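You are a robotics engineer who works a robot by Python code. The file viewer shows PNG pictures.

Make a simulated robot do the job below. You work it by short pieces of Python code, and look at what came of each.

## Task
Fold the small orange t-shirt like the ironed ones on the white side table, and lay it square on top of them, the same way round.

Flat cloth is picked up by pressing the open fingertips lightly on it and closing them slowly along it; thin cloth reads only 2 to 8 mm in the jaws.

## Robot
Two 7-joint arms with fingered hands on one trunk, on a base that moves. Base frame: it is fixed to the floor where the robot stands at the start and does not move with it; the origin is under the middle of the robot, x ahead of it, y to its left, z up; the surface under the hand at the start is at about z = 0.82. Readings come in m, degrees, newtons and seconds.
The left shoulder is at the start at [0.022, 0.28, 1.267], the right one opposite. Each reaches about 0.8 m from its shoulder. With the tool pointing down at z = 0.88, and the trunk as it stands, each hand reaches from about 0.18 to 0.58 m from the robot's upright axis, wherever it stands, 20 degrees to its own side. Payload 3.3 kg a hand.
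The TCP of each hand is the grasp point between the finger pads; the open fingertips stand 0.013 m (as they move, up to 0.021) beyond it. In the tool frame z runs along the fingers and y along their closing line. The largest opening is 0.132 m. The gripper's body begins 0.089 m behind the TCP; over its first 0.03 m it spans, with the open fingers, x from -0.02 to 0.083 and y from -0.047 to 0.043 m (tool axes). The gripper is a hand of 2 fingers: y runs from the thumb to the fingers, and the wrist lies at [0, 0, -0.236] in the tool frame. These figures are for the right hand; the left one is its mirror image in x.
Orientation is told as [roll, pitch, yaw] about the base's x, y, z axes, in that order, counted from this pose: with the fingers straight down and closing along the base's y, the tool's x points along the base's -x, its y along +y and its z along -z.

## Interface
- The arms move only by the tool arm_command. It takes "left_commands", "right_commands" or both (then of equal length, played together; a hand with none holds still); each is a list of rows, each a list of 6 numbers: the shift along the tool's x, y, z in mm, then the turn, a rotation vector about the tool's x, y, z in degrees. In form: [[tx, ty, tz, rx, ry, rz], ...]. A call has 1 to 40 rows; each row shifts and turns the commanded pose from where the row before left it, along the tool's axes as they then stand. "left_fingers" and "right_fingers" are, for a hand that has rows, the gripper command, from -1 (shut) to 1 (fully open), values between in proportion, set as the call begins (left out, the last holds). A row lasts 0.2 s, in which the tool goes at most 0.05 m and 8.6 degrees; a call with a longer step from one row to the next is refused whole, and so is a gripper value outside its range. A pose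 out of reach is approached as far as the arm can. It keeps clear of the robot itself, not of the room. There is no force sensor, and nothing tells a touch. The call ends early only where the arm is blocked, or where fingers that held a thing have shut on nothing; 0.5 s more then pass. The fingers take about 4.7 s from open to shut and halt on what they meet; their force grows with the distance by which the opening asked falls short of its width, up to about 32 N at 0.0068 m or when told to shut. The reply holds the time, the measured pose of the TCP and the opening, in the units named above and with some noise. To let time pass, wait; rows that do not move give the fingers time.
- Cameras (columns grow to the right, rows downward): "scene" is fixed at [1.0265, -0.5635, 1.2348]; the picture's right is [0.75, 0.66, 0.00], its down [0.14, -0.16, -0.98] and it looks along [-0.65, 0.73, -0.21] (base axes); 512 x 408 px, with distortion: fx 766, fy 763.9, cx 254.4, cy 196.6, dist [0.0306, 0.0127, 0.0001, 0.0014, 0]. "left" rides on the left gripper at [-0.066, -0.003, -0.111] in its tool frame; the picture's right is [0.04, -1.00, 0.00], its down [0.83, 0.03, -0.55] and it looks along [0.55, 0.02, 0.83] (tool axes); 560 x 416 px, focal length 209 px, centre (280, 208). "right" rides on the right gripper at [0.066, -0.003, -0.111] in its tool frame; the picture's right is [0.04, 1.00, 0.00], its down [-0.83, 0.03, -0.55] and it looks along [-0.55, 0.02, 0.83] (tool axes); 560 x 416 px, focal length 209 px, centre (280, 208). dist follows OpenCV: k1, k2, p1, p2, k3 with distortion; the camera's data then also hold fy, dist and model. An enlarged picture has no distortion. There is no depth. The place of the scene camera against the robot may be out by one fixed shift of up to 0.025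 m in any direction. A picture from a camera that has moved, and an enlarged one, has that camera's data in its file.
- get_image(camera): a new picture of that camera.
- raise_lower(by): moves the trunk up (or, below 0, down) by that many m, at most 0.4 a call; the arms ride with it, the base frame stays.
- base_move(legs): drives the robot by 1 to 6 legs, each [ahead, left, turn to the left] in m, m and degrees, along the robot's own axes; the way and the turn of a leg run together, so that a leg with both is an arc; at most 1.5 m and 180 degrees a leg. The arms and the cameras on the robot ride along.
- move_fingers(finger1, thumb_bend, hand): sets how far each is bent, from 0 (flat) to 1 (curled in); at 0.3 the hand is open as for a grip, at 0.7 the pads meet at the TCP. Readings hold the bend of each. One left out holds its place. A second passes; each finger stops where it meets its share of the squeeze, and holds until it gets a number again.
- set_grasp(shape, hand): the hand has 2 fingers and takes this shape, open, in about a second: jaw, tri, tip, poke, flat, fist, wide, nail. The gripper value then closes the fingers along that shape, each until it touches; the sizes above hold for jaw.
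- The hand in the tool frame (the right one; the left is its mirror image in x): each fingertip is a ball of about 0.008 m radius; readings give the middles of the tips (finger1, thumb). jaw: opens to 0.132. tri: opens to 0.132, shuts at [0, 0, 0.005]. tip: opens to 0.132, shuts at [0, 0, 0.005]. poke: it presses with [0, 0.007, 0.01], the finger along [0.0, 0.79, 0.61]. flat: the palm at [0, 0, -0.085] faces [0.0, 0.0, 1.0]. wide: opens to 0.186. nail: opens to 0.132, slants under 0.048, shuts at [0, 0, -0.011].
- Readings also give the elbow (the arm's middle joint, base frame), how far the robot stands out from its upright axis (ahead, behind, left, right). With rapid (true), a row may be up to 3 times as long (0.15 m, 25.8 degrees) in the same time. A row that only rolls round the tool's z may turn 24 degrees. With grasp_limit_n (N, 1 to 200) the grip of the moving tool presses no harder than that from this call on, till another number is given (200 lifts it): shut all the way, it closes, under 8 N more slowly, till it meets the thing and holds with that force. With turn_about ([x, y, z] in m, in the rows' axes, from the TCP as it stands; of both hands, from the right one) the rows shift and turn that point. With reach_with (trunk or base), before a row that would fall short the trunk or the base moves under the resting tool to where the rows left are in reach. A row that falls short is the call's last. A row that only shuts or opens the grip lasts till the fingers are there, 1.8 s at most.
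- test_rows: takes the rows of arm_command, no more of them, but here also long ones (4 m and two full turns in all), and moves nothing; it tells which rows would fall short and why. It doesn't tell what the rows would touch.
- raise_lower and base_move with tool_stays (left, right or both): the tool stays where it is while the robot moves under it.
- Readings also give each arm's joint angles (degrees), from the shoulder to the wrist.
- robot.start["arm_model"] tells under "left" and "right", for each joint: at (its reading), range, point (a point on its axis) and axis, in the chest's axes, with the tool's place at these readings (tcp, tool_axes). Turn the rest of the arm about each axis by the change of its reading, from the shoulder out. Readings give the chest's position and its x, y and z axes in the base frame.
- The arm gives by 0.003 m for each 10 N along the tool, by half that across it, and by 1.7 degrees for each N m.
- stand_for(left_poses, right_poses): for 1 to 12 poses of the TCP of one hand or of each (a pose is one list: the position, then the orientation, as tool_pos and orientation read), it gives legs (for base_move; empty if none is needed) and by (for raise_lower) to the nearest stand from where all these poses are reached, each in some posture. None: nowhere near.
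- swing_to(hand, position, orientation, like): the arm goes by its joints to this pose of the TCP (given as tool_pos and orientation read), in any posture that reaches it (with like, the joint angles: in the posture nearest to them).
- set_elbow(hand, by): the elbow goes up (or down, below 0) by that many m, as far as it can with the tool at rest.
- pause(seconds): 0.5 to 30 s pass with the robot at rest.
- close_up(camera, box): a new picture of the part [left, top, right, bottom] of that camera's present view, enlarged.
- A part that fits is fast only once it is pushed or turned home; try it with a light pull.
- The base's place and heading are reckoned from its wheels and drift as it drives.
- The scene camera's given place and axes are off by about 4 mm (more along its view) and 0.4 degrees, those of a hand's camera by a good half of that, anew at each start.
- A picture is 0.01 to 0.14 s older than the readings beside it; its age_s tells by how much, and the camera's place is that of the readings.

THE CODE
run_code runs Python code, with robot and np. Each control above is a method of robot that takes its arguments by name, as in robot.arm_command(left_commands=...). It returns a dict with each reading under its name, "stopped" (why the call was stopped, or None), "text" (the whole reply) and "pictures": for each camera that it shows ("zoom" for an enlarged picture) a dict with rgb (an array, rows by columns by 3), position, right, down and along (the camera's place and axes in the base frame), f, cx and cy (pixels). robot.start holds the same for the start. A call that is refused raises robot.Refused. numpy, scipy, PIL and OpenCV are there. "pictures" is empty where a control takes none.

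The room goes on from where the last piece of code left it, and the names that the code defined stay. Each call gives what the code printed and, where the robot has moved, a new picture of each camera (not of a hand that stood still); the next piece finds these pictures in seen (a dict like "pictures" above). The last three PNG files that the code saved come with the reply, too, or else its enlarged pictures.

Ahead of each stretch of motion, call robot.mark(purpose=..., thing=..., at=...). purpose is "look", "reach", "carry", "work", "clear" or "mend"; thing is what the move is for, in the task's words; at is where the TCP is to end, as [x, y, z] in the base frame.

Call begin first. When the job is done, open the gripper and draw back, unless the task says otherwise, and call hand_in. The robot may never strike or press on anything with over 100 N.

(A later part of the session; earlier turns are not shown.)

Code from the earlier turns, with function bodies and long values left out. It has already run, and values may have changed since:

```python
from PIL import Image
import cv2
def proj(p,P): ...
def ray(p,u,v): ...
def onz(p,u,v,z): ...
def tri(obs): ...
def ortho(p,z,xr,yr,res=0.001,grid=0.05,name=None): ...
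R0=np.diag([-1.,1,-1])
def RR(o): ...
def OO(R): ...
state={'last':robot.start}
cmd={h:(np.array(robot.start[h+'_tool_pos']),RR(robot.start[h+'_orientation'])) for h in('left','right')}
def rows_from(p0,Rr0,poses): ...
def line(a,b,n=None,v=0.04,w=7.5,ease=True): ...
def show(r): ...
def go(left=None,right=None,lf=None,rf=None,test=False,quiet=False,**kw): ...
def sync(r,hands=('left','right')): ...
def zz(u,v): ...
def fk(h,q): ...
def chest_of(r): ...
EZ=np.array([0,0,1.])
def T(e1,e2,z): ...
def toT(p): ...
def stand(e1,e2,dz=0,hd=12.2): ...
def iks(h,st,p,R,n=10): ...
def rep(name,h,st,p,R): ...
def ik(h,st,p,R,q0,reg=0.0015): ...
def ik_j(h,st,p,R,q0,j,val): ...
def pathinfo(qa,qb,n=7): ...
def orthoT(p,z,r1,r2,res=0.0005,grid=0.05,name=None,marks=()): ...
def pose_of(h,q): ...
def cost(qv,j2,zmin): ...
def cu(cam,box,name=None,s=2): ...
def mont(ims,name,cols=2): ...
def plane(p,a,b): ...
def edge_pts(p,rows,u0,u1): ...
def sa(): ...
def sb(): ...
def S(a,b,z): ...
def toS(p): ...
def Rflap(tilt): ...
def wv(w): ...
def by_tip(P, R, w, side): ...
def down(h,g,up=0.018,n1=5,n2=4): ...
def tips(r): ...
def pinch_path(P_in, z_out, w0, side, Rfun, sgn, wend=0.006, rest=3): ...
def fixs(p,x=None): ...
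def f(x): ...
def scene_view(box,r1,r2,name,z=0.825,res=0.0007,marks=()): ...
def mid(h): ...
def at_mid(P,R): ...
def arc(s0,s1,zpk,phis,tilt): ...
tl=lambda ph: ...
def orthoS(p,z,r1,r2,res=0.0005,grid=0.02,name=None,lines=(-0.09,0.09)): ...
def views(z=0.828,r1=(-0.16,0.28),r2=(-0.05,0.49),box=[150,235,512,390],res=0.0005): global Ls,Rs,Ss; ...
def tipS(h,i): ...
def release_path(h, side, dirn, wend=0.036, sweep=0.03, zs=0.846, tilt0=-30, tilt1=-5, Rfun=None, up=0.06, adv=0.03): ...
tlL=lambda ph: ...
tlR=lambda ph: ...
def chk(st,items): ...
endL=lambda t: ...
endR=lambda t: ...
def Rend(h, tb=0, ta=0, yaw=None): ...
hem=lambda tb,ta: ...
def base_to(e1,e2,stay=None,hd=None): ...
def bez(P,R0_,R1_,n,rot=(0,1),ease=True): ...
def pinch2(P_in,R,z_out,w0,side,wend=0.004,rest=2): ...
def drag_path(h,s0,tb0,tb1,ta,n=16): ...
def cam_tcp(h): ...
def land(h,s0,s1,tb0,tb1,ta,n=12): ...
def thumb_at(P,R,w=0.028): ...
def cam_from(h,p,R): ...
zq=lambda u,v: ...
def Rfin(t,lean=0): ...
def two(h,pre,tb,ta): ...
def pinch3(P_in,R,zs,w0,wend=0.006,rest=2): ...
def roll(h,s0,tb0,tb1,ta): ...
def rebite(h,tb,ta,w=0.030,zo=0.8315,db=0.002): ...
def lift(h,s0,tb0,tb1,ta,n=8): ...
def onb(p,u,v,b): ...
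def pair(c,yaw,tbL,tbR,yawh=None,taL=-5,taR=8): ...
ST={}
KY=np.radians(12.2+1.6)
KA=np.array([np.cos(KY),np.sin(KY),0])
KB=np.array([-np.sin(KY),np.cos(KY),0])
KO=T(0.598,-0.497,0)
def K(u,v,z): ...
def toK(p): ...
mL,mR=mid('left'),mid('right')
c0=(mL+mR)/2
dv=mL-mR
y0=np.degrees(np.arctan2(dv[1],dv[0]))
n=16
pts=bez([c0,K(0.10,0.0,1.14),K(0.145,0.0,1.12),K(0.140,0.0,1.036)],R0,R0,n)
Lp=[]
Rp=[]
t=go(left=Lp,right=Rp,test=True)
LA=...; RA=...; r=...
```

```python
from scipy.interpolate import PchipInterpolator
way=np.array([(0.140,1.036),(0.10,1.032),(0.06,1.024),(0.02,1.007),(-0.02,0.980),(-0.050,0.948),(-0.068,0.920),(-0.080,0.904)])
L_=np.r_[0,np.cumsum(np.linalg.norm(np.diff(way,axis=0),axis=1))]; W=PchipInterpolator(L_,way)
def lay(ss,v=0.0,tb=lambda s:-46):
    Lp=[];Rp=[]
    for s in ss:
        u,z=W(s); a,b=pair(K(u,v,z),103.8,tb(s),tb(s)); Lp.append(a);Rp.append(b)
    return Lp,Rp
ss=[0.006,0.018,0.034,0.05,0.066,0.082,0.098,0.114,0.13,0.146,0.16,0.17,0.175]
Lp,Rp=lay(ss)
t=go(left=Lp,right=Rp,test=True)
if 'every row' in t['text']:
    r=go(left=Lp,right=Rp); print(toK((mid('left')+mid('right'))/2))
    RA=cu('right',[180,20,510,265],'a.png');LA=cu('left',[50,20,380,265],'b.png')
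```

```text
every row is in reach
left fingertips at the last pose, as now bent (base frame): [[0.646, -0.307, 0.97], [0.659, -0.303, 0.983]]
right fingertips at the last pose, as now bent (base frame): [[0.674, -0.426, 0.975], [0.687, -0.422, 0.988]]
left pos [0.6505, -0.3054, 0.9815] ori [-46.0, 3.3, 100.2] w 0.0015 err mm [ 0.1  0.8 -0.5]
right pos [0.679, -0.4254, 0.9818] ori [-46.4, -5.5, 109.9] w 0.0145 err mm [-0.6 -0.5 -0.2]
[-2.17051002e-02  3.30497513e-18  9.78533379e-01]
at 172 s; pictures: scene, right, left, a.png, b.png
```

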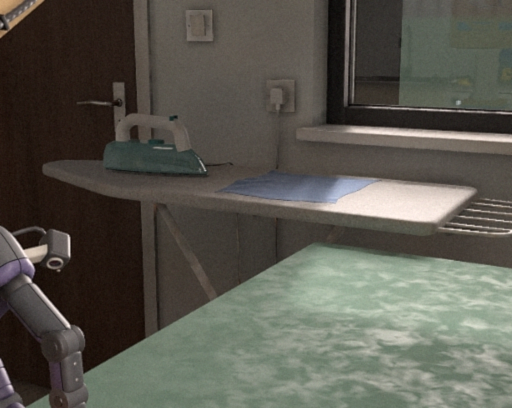

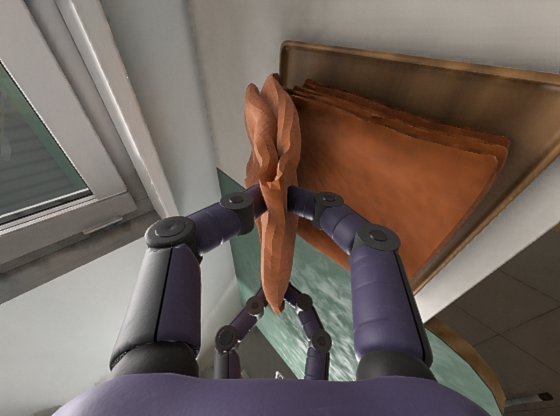

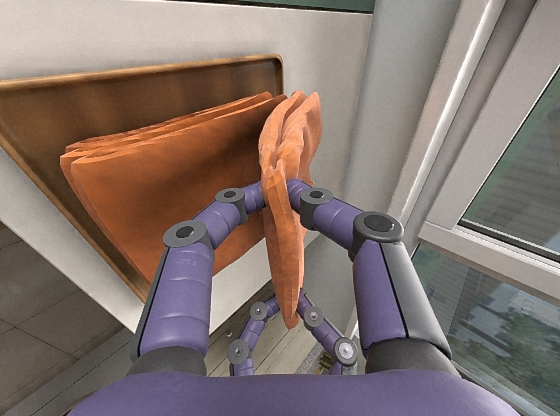

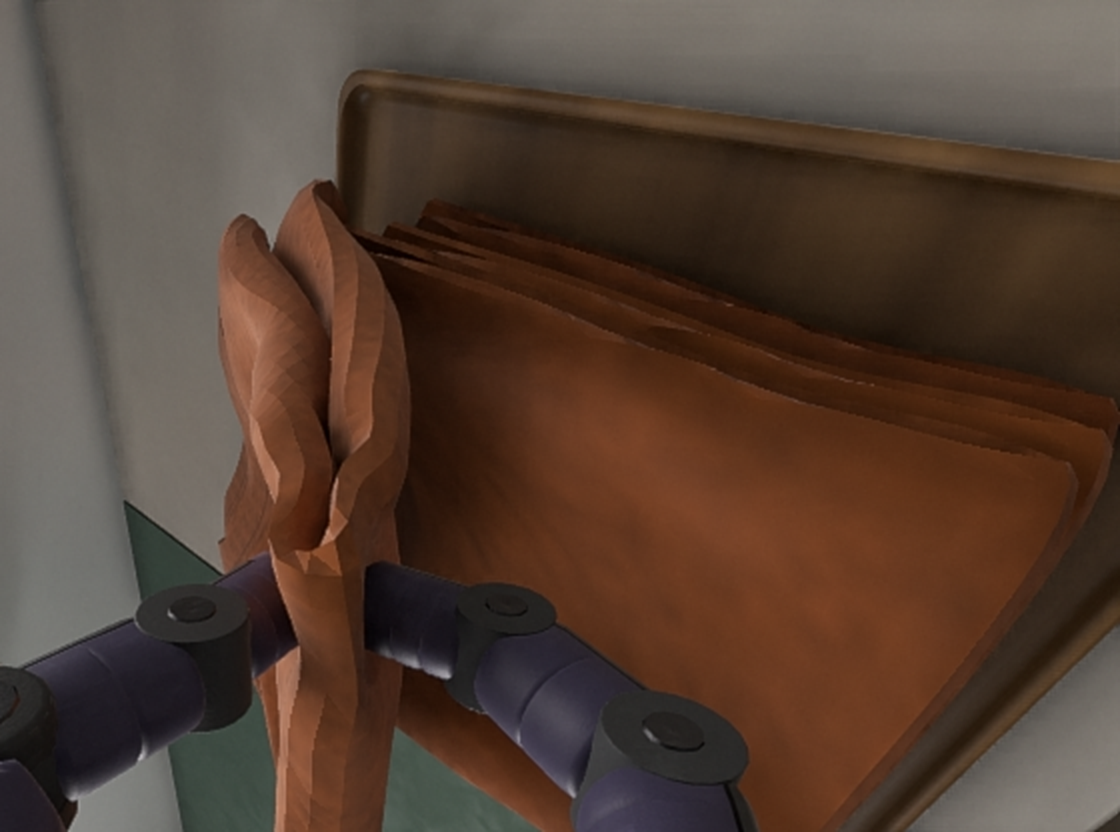

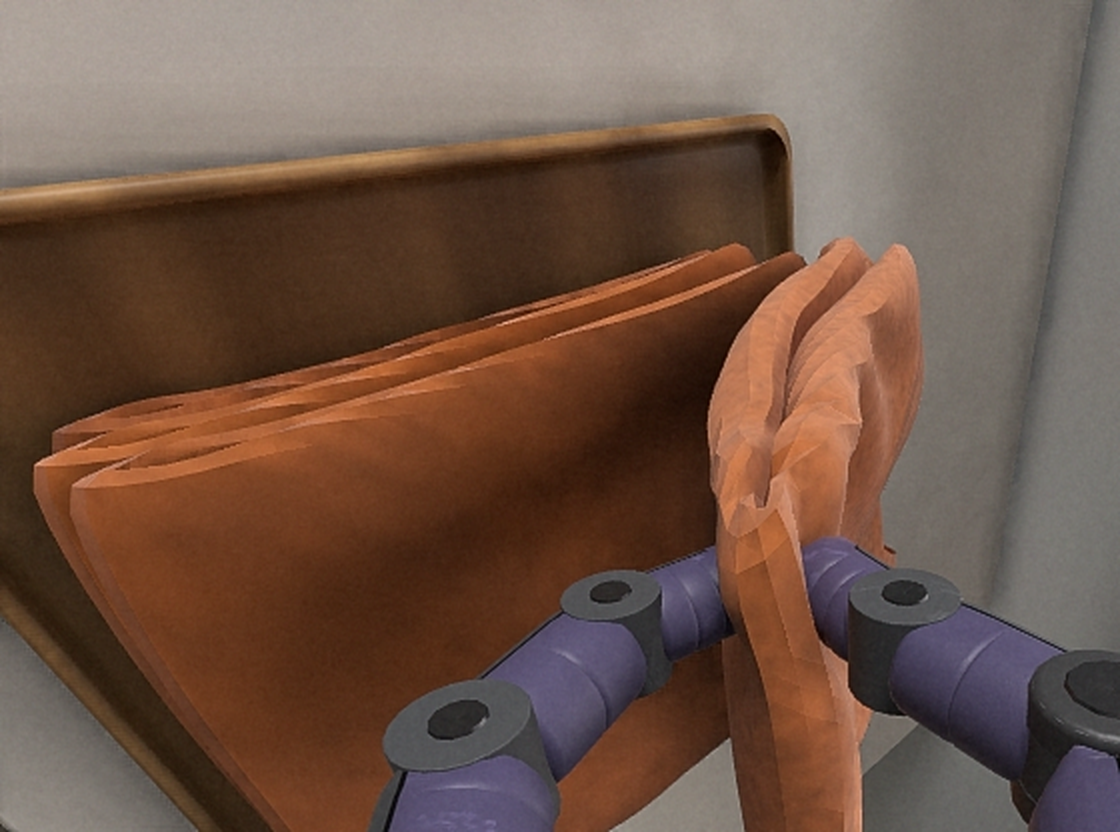

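```python
import inspect
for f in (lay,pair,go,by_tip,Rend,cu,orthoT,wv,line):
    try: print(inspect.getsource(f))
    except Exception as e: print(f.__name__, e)
print(L_[-1], W if len(np.array(W))<20 else np.array(W).shape)
print(way)
print({h:np.round(cmd[h][0],4) for h in cmd})
ss=np.linspace(0.185,L_[-1],10)
Lp,Rp=lay(ss)
for a,b in zip(Lp,Rp): print(np.round(toK((a[0]+b[0])/2),4))
print(go(left=Lp,right=Rp,test=True))
```

```text
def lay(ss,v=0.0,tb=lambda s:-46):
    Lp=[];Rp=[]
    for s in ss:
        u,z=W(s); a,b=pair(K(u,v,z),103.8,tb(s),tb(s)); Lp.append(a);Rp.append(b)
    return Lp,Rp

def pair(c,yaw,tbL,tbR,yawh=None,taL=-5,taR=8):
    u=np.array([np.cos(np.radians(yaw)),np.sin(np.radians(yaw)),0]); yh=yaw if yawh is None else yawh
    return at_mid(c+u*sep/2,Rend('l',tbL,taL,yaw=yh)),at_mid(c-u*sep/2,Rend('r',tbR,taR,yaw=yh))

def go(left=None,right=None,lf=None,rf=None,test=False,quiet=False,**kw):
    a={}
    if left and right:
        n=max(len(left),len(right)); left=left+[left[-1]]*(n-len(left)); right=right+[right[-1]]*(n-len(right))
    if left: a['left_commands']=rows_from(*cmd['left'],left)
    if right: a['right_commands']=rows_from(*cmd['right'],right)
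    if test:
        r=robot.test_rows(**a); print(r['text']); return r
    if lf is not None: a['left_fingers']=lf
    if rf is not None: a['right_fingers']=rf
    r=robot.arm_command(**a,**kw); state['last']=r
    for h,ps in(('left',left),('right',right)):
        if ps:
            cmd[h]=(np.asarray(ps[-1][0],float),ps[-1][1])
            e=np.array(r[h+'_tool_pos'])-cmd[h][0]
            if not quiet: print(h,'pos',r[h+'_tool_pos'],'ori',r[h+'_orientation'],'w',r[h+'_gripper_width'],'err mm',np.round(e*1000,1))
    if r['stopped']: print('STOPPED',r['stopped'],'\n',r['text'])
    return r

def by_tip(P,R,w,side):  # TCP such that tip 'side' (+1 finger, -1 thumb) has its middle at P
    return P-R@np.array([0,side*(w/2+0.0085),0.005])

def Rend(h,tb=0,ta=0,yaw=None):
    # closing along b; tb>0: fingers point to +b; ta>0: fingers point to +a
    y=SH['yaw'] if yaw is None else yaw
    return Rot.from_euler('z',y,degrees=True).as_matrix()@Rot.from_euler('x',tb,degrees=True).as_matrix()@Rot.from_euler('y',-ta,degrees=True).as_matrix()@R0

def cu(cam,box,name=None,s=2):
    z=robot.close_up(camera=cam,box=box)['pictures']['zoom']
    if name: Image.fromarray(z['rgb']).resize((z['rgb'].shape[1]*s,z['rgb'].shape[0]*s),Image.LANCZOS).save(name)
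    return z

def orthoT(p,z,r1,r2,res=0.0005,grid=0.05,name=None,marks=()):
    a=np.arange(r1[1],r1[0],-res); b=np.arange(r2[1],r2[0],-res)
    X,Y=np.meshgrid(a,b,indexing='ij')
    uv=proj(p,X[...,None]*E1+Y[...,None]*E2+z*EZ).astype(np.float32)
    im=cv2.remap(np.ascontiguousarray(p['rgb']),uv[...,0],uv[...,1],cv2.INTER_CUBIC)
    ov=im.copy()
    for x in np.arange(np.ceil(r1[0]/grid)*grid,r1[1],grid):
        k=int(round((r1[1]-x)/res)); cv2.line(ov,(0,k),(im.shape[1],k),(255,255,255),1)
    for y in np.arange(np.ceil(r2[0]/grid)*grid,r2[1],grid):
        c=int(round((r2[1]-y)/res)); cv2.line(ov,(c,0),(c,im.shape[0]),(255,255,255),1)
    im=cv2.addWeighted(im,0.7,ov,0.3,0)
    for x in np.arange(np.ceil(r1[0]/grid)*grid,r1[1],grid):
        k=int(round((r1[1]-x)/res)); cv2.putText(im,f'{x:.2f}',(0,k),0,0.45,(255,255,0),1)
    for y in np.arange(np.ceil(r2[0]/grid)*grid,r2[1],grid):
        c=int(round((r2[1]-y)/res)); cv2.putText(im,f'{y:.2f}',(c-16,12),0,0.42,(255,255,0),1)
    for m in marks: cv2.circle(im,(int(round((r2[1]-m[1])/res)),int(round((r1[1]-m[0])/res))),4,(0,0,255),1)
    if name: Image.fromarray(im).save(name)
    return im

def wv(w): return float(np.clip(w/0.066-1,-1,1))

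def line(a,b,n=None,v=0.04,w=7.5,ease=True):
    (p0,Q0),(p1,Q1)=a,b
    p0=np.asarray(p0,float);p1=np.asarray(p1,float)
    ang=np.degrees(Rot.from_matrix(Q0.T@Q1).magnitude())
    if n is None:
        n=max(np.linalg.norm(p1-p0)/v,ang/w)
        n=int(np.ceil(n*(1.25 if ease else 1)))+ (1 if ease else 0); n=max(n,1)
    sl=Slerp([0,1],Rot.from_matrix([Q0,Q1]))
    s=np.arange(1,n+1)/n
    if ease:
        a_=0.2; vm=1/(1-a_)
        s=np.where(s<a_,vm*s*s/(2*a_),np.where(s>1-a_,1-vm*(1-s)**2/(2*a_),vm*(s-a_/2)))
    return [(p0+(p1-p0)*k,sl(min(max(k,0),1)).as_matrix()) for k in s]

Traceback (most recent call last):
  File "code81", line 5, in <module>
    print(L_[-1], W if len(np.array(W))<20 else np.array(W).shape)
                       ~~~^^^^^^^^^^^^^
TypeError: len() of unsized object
at 172 s; pictures: none, as the robot has not moved
```

```python
print(L_[-1]); print(np.round(way,4))
print({h:np.round(cmd[h][0],4) for h in cmd})
ss=np.linspace(0.185,L_[-1],10)
Lp,Rp=lay(ss)
for a,b in zip(Lp,Rp): print(np.round(toK((a[0]+b[0])/2),4))
go(left=Lp,right=Rp,test=True)
for c in ('left','right'):
    p=robot.get_image(camera=c)['pictures'][c]
    Image.fromarray(p['rgb']).resize((1120,832),Image.LANCZOS).save(f'{c}.png')
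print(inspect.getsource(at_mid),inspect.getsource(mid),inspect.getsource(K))
```

```text
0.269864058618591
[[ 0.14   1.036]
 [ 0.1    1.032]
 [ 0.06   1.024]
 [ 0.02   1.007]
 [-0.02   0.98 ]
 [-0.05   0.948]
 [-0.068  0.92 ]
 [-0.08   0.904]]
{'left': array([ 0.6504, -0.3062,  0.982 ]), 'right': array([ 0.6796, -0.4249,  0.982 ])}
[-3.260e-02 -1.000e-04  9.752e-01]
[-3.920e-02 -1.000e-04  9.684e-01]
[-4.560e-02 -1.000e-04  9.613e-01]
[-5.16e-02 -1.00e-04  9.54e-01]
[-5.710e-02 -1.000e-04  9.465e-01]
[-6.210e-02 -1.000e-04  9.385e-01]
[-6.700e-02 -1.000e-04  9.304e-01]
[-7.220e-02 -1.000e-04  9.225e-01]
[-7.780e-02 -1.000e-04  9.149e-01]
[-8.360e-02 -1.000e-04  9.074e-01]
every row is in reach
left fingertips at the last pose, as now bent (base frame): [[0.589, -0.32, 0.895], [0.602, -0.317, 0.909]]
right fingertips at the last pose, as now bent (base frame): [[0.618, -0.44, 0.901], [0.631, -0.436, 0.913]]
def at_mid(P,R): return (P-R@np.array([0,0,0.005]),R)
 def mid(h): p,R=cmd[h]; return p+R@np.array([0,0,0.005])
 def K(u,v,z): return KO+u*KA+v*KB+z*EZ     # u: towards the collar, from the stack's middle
at 172 s; pictures: scene, left.png, right.png
```

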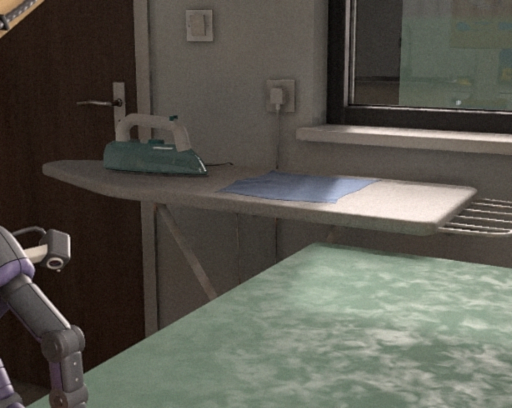

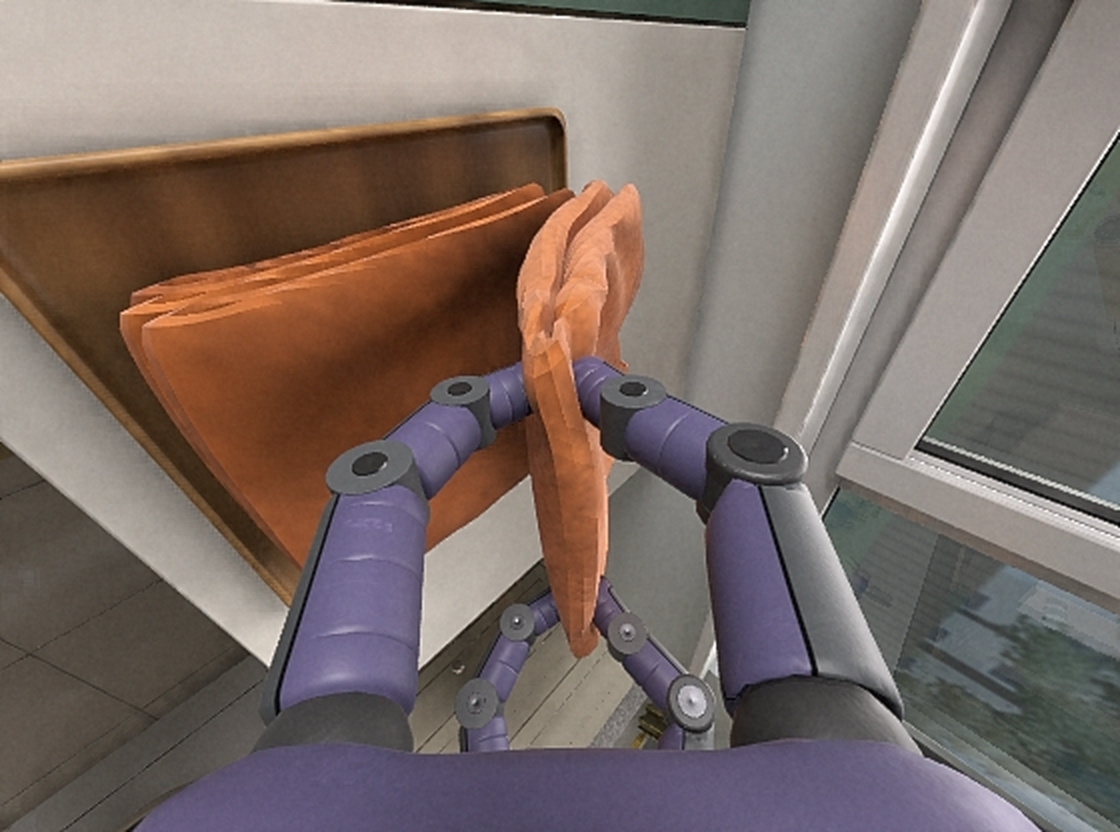

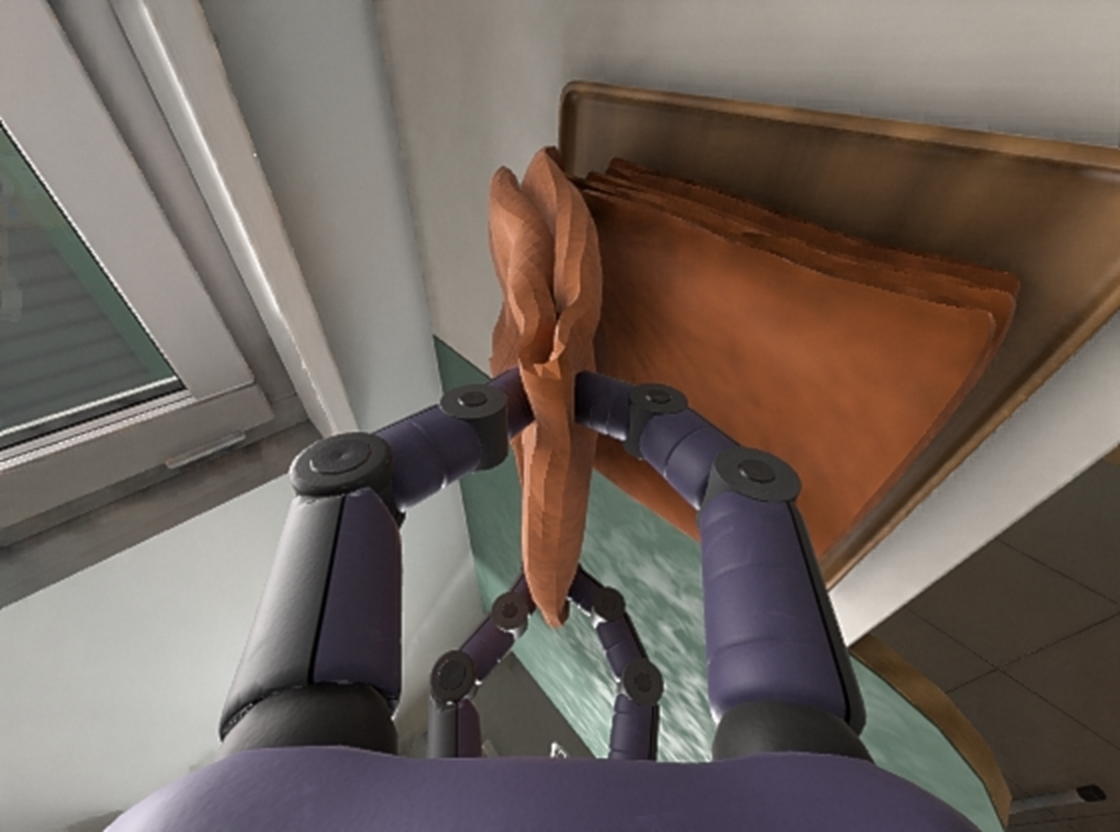

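```python
robot.mark(purpose='carry',thing='small orange t-shirt',at=[float(x) for x in K(-0.08,0,0.904)])
t=np.arange(1,9)/8; t=0.5*t+0.5*(3*t**2-2*t**3)
ss=0.175+(L_[-1]-0.175)*t
Lp,Rp=lay(ss)
r=go(left=Lp,right=Rp)
print(np.round(toK((mid('left')+mid('right'))/2),4))
P={}
for c in ('left','right'):
    P[c]=robot.get_image(camera=c)['pictures'][c]
    Image.fromarray(P[c]['rgb']).resize((1120,832),Image.LANCZOS).save(f'{c}.png')
```

```text
left pos [0.5939, -0.3194, 0.9071] ori [-46.0, 3.3, 100.2] w 0.0017 err mm [ 0.1  0.7 -0.4]
right pos [0.6225, -0.4388, 0.9073] ori [-46.4, -5.4, 109.9] w 0.0145 err mm [-0.5  0.  -0.1]
[-0.08  -0.     0.904]
at 175 s; pictures: scene, right, left, left.png, right.png
```

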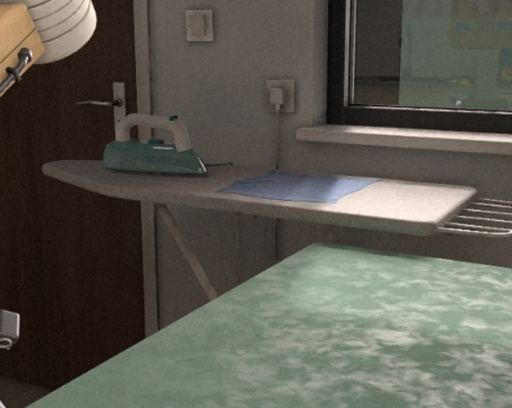

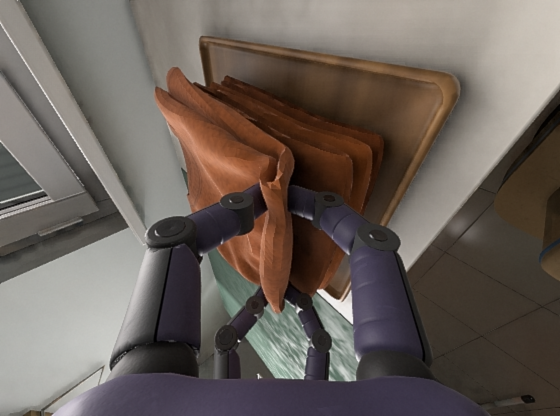

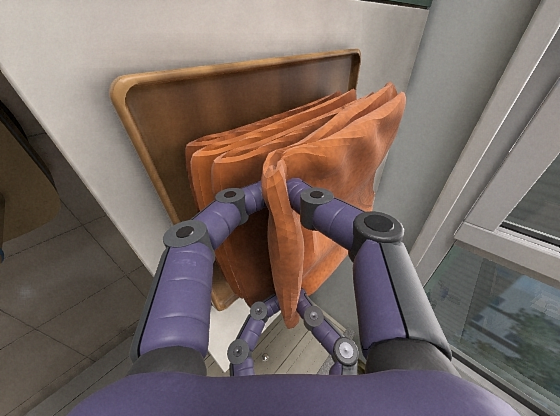

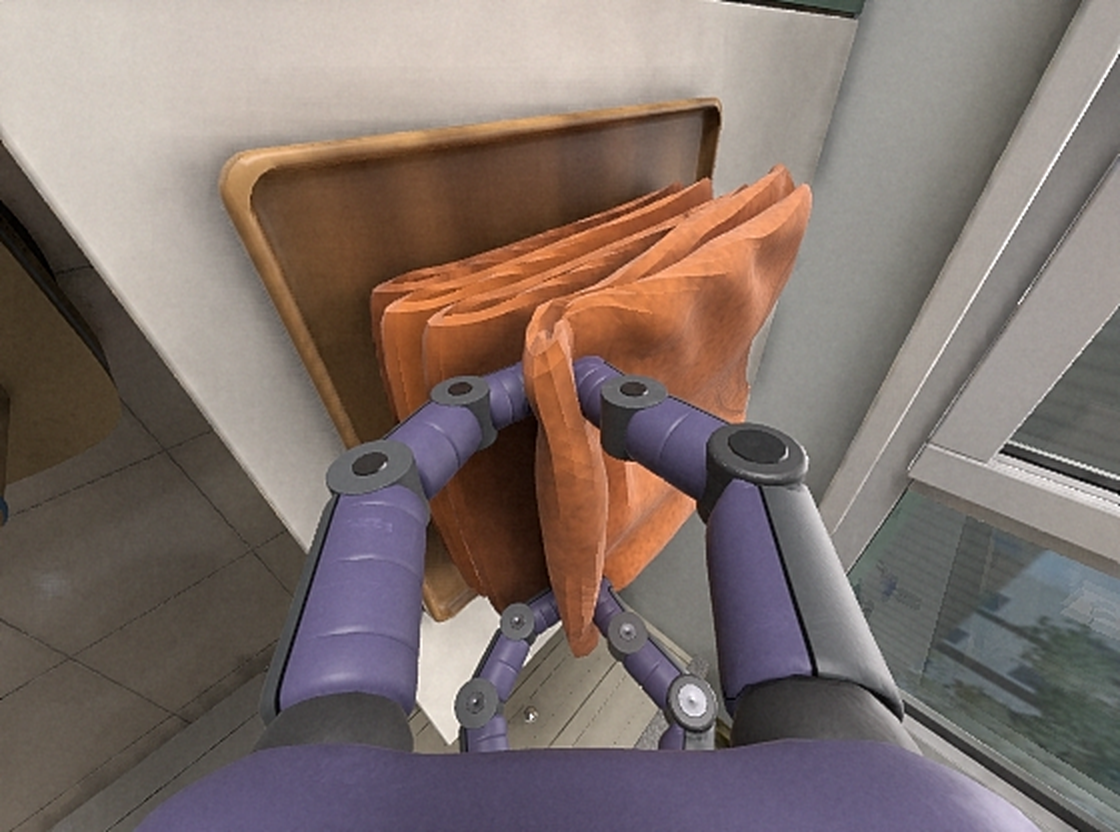

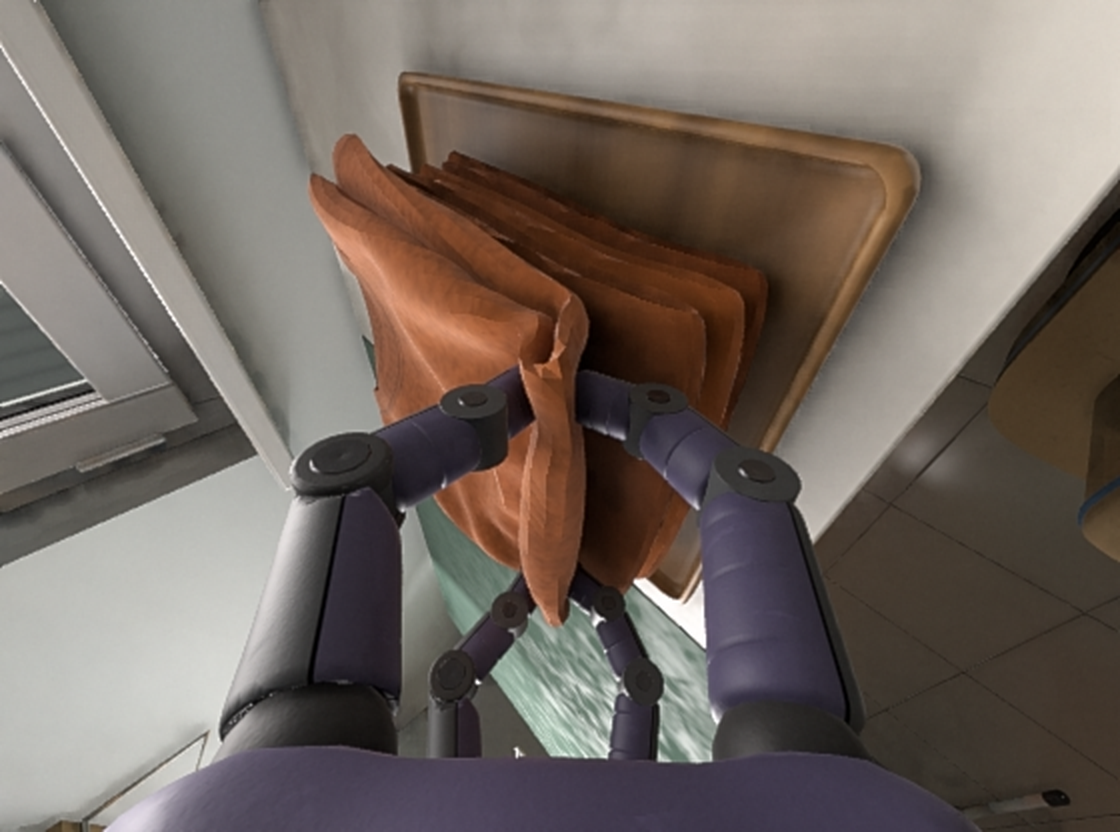

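```python
zl=cu('left',[170,60,420,246],'zl.png'); zr=cu('right',[145,50,395,236],'zr.png')
def orthoK(p,z,r1=(-0.17,0.17),r2=(-0.15,0.15),res=0.0005,grid=0.05,name=None):
    a=np.arange(r1[1],r1[0],-res); b=np.arange(r2[1],r2[0],-res)
    X,Y=np.meshgrid(a,b,indexing='ij')
    uv=proj(p,KO+X[...,None]*KA+Y[...,None]*KB+z*EZ).astype(np.float32)
    im=cv2.remap(np.ascontiguousarray(p['rgb']),uv[...,0],uv[...,1],cv2.INTER_CUBIC)
    ov=im.copy()
    xs=np.arange(np.ceil(r1[0]/grid)*grid,r1[1],grid); ys=np.arange(np.ceil(r2[0]/grid)*grid,r2[1],grid)
    for x in xs:
        k=int(round((r1[1]-x)/res)); cv2.line(ov,(0,k),(im.shape[1],k),(255,255,255),1)
    for y in ys:
        c=int(round((r2[1]-y)/res)); cv2.line(ov,(c,0),(c,im.shape[0]),(255,255,255),1)
    im=cv2.addWeighted(im,0.7,ov,0.3,0)
    for x in xs: cv2.putText(im,f'{x:.2f}',(0,int(round((r1[1]-x)/res))),0,0.45,(255,255,0),1)
    for y in ys: cv2.putText(im,f'{y:.2f}',(int(round((r2[1]-y)/res))-16,12),0,0.42,(255,255,0),1)
    if name: Image.fromarray(im).save(name)
    return im
Image.fromarray(np.hstack([orthoK(P['left'],0.88),orthoK(P['right'],0.88)])).save('ok.png')
for c in P: print(c,np.round(toK(np.array(P[c]['position'])),4))
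print(KO,KA,KB)
```

```text
left [-0.157   0.1366  0.9826]
right [-0.1552 -0.1419  0.9802]
[ 0.68952313 -0.35940347  0.        ] [0.97113428 0.23853346 0.        ] [-0.23853346  0.97113428  0.        ]
at 175 s; pictures: zl.png, zr.png, ok.png
```

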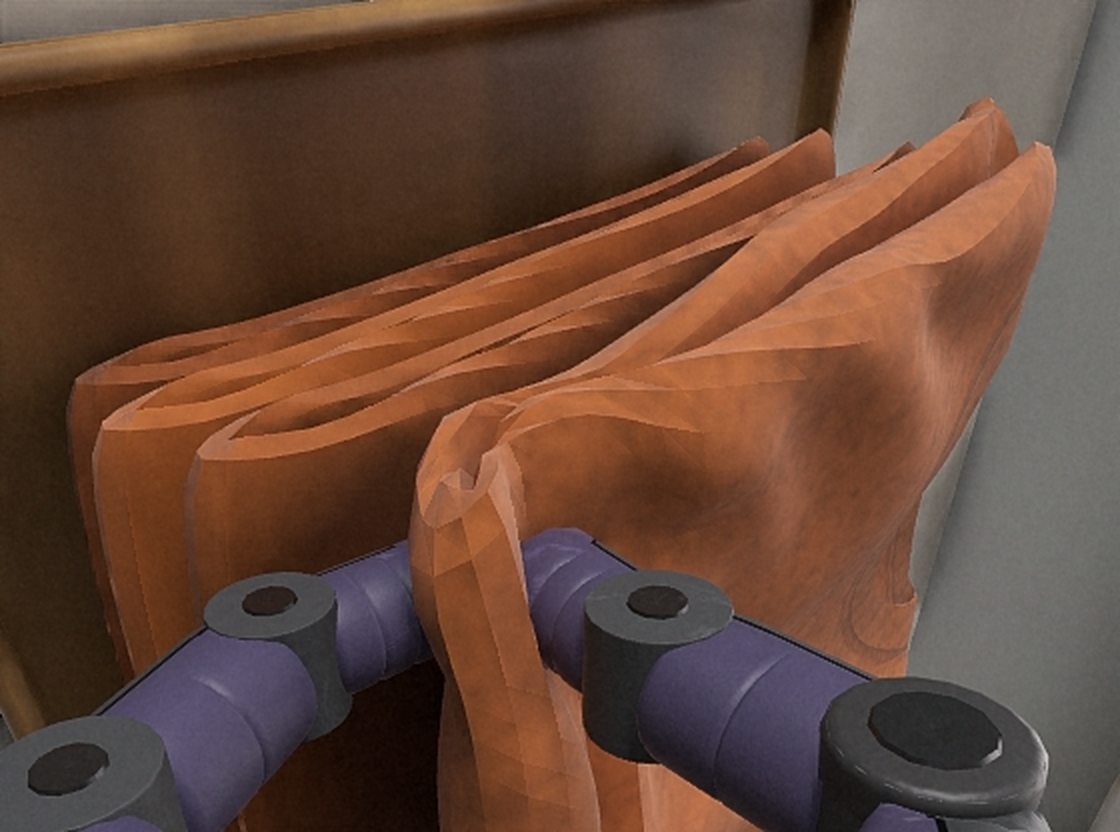

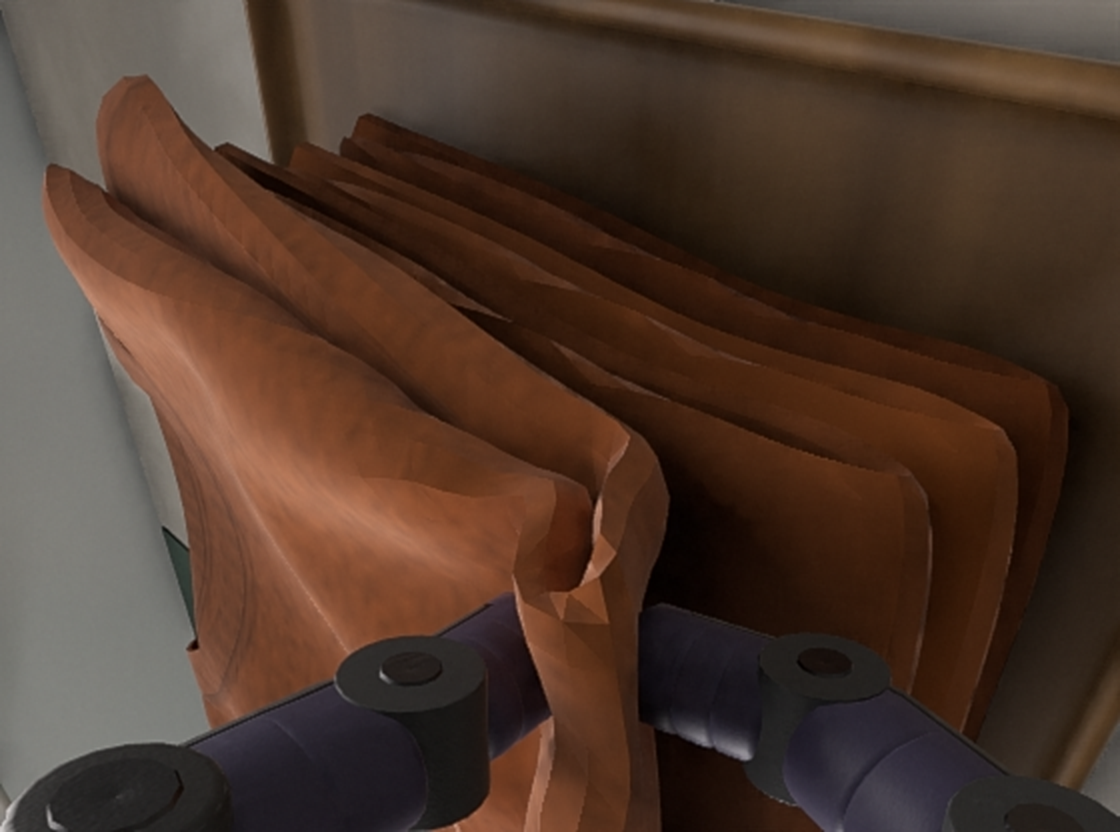

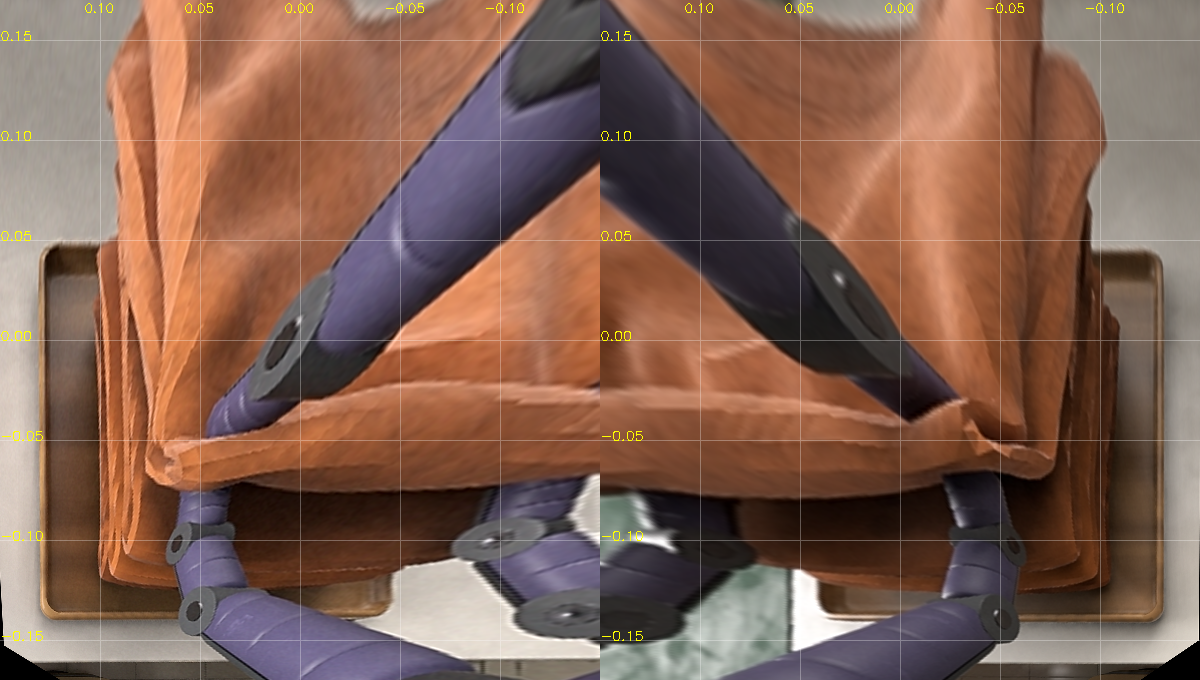

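```python
def zk(z,px,zs): 
    return [np.round(toK(onz(z,(px[0]/2,px[1]/2),h))[:2],4).tolist() for h in zs]
zs=(0.86,0.87,0.88,0.89,0.90)
try:
  for n,z,px in (('L stack3 far',zl,(910,145)),('L stack2 far',zl,(822,130)),('L stack1 far',zl,(757,138)),('L hem',zl,(985,100)),('L shoulder',zl,(1042,145)),('L stack3 near',zl,(200,455)),('L stack2 near',zl,(103,425)),('L stack1 near',zl,(76,382)),('L fold',zl,(445,505)),('collar from L',zl,(915,598)),
              ('R stack3 far',zr,(225,145)),('R stack2 far',zr,(300,146)),('R stack1 far',zr,(365,116)),('R hem',zr,(135,77)),('R shoulder',zr,(52,167)),('R stack3 near',zr,(905,468)),('R stack2 near',zr,(1003,430)),('R stack1 near',zr,(1055,385)),('R fold',zr,(575,610)),('collar from R',zr,(190,647))):
    print(n,zk(z,px,zs))
except Exception as e: print(e)
```

```text
onz() missing 1 required positional argument: 'z'
at 175 s; pictures: none, as the robot has not moved
```

```python
def zk(z,px,zs): 
    return [np.round(toK(onz(z,px[0]/2,px[1]/2,h))[:2],3).tolist() for h in zs]
print(zl['rgb'].shape)
zs=(0.84,0.86,0.87,0.88,0.89,0.90,0.91)
for n,z,px in (('L stack3 far',zl,(910,145)),('L stack2 far',zl,(822,130)),('L stack1 far',zl,(757,138)),('L hem',zl,(985,100)),('L shoulder',zl,(1042,145)),('L stack3 near',zl,(200,455)),('L stack2 near',zl,(103,425)),('L stack1 near',zl,(76,382)),('L fold',zl,(445,505)),('collar from L',zl,(915,598)),
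              ('R stack3 far',zr,(225,145)),('R stack2 far',zr,(300,146)),('R stack1 far',zr,(365,116)),('R hem',zr,(135,77)),('R shoulder',zr,(52,167)),('R stack3 near',zr,(905,468)),('R stack2 near',zr,(1003,430)),('R stack1 near',zr,(1055,385)),('R fold',zr,(575,610)),('collar from R',zr,(190,647))):
    print(n,zk(z,px,zs))
```

```text
(416, 560, 3)
L stack3 far [[0.185, 0.074], [0.137, 0.083], [0.113, 0.087], [0.089, 0.092], [0.065, 0.096], [0.041, 0.1], [0.017, 0.105]]
L stack2 far [[0.122, 0.087], [0.083, 0.094], [0.064, 0.097], [0.044, 0.101], [0.024, 0.104], [0.005, 0.108], [-0.015, 0.111]]
L stack1 far [[0.088, 0.09], [0.053, 0.097], [0.036, 0.1], [0.019, 0.103], [0.002, 0.106], [-0.015, 0.11], [-0.032, 0.113]]
L hem [[0.241, 0.08], [0.186, 0.088], [0.158, 0.092], [0.13, 0.096], [0.102, 0.1], [0.074, 0.104], [0.046, 0.108]]
L shoulder [[0.319, 0.054], [0.252, 0.066], [0.219, 0.072], [0.185, 0.077], [0.152, 0.083], [0.119, 0.089], [0.085, 0.095]]
L stack3 near [[-0.087, 0.066], [-0.096, 0.076], [-0.101, 0.081], [-0.106, 0.086], [-0.111, 0.091], [-0.116, 0.096], [-0.121, 0.101]]
L stack2 near [[-0.101, 0.077], [-0.109, 0.086], [-0.113, 0.09], [-0.117, 0.094], [-0.121, 0.098], [-0.125, 0.102], [-0.129, 0.106]]
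L stack1 near [[-0.103, 0.085], [-0.111, 0.092], [-0.115, 0.096], [-0.118, 0.099], [-0.122, 0.103], [-0.126, 0.107], [-0.13, 0.11]]
L fold [[-0.031, 0.033], [-0.049, 0.048], [-0.057, 0.055], [-0.066, 0.062], [-0.075, 0.069], [-0.084, 0.077], [-0.093, 0.084]]
collar from L [[0.323, -0.178], [0.256, -0.134], [0.222, -0.112], [0.188, -0.09], [0.155, -0.068], [0.121, -0.046], [0.087, -0.024]]
R stack3 far [[0.152, -0.076], [0.108, -0.086], [0.086, -0.09], [0.064, -0.095], [0.042, -0.1], [0.021, -0.104], [-0.001, -0.109]]
R stack2 far [[0.107, -0.084], [0.069, -0.092], [0.051, -0.096], [0.032, -0.1], [0.013, -0.104], [-0.006, -0.109], [-0.024, -0.113]]
R stack1 far [[0.072, -0.096], [0.04, -0.102], [0.024, -0.106], [0.008, -0.109], [-0.009, -0.112], [-0.025, -0.116], [-0.041, -0.119]]
R hem [[0.208, -0.086], [0.156, -0.094], [0.131, -0.098], [0.105, -0.102], [0.079, -0.106], [0.053, -0.11], [0.027, -0.114]]
R shoulder [[0.321, -0.04], [0.253, -0.054], [0.219, -0.062], [0.185, -0.069], [0.151, -0.076], [0.117, -0.083], [0.083, -0.091]]
R stack3 near [[-0.087, -0.069], [-0.097, -0.079], [-0.102, -0.084], [-0.107, -0.089], [-0.112, -0.095], [-0.116, -0.1], [-0.121, -0.105]]
R stack2 near [[-0.101, -0.081], [-0.109, -0.089], [-0.113, -0.094], [-0.117, -0.098], [-0.121, -0.102], [-0.124, -0.107], [-0.128, -0.111]]
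R stack1 near [[-0.106, -0.09], [-0.113, -0.097], [-0.117, -0.101], [-0.12, -0.104], [-0.124, -0.108], [-0.127, -0.112], [-0.131, -0.116]]
R fold [[-0.006, 0.006], [-0.027, -0.015], [-0.038, -0.025], [-0.049, -0.036], [-0.059, -0.047], [-0.07, -0.057], [-0.081, -0.068]]
collar from R [[0.34, 0.227], [0.27, 0.174], [0.234, 0.148], [0.199, 0.122], [0.164, 0.095], [0.128, 0.069], [0.093, 0.043]]
at 175 s; pictures: none, as the robot has not moved
```

```python
robot.mark(purpose='carry',thing='small orange t-shirt',at=[float(x) for x in K(-0.094,0,0.902)])
Lp=[];Rp=[]
for k in (0.2,0.55,0.85,1.0):
    a,b=pair(K(-0.080-0.014*k,0,0.904-0.002*k),103.8,-46,-46); Lp.append(a);Rp.append(b)
t=go(left=Lp,right=Rp,test=True)
if 'every row' in t['text']:
    r=go(left=Lp,right=Rp)
    print(tips(r))
    zl=cu('left',[170,60,420,246],'zl.png'); zr=cu('right',[145,50,395,236],'zr.png')
```

```text
every row is in reach
left fingertips at the last pose, as now bent (base frame): [[0.576, -0.324, 0.893], [0.589, -0.321, 0.907]]
right fingertips at the last pose, as now bent (base frame): [[0.604, -0.443, 0.899], [0.617, -0.439, 0.911]]
left pos [0.58, -0.3226, 0.9052] ori [-46.0, 3.2, 100.2] w 0.0017 err mm [-0.2  0.8 -0.3]
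right pos [0.6088, -0.442, 0.9051] ori [-46.4, -5.4, 109.9] w 0.0145 err mm [-0.6  0.2 -0.3]
left tips S [array([ 0.0285, -0.4861,  0.894 ]), array([ 0.0417, -0.4871,  0.9075])] tool [[-0.0001, 0.0115, 0.0043], [0.0003, -0.0074, 0.0044]] rot err [-0.1 -0.2  0.2]
right tips S [array([ 0.0233, -0.609 ,  0.8982]), array([ 0.0369, -0.6095,  0.9107])] tool [[0.0005, 0.0085, 0.001], [0.0008, -0.0099, 0.0022]] rot err [ 0.1 -0.1 -0.3]
None
at 177 s; pictures: scene, right, left, zl.png, zr.png
```

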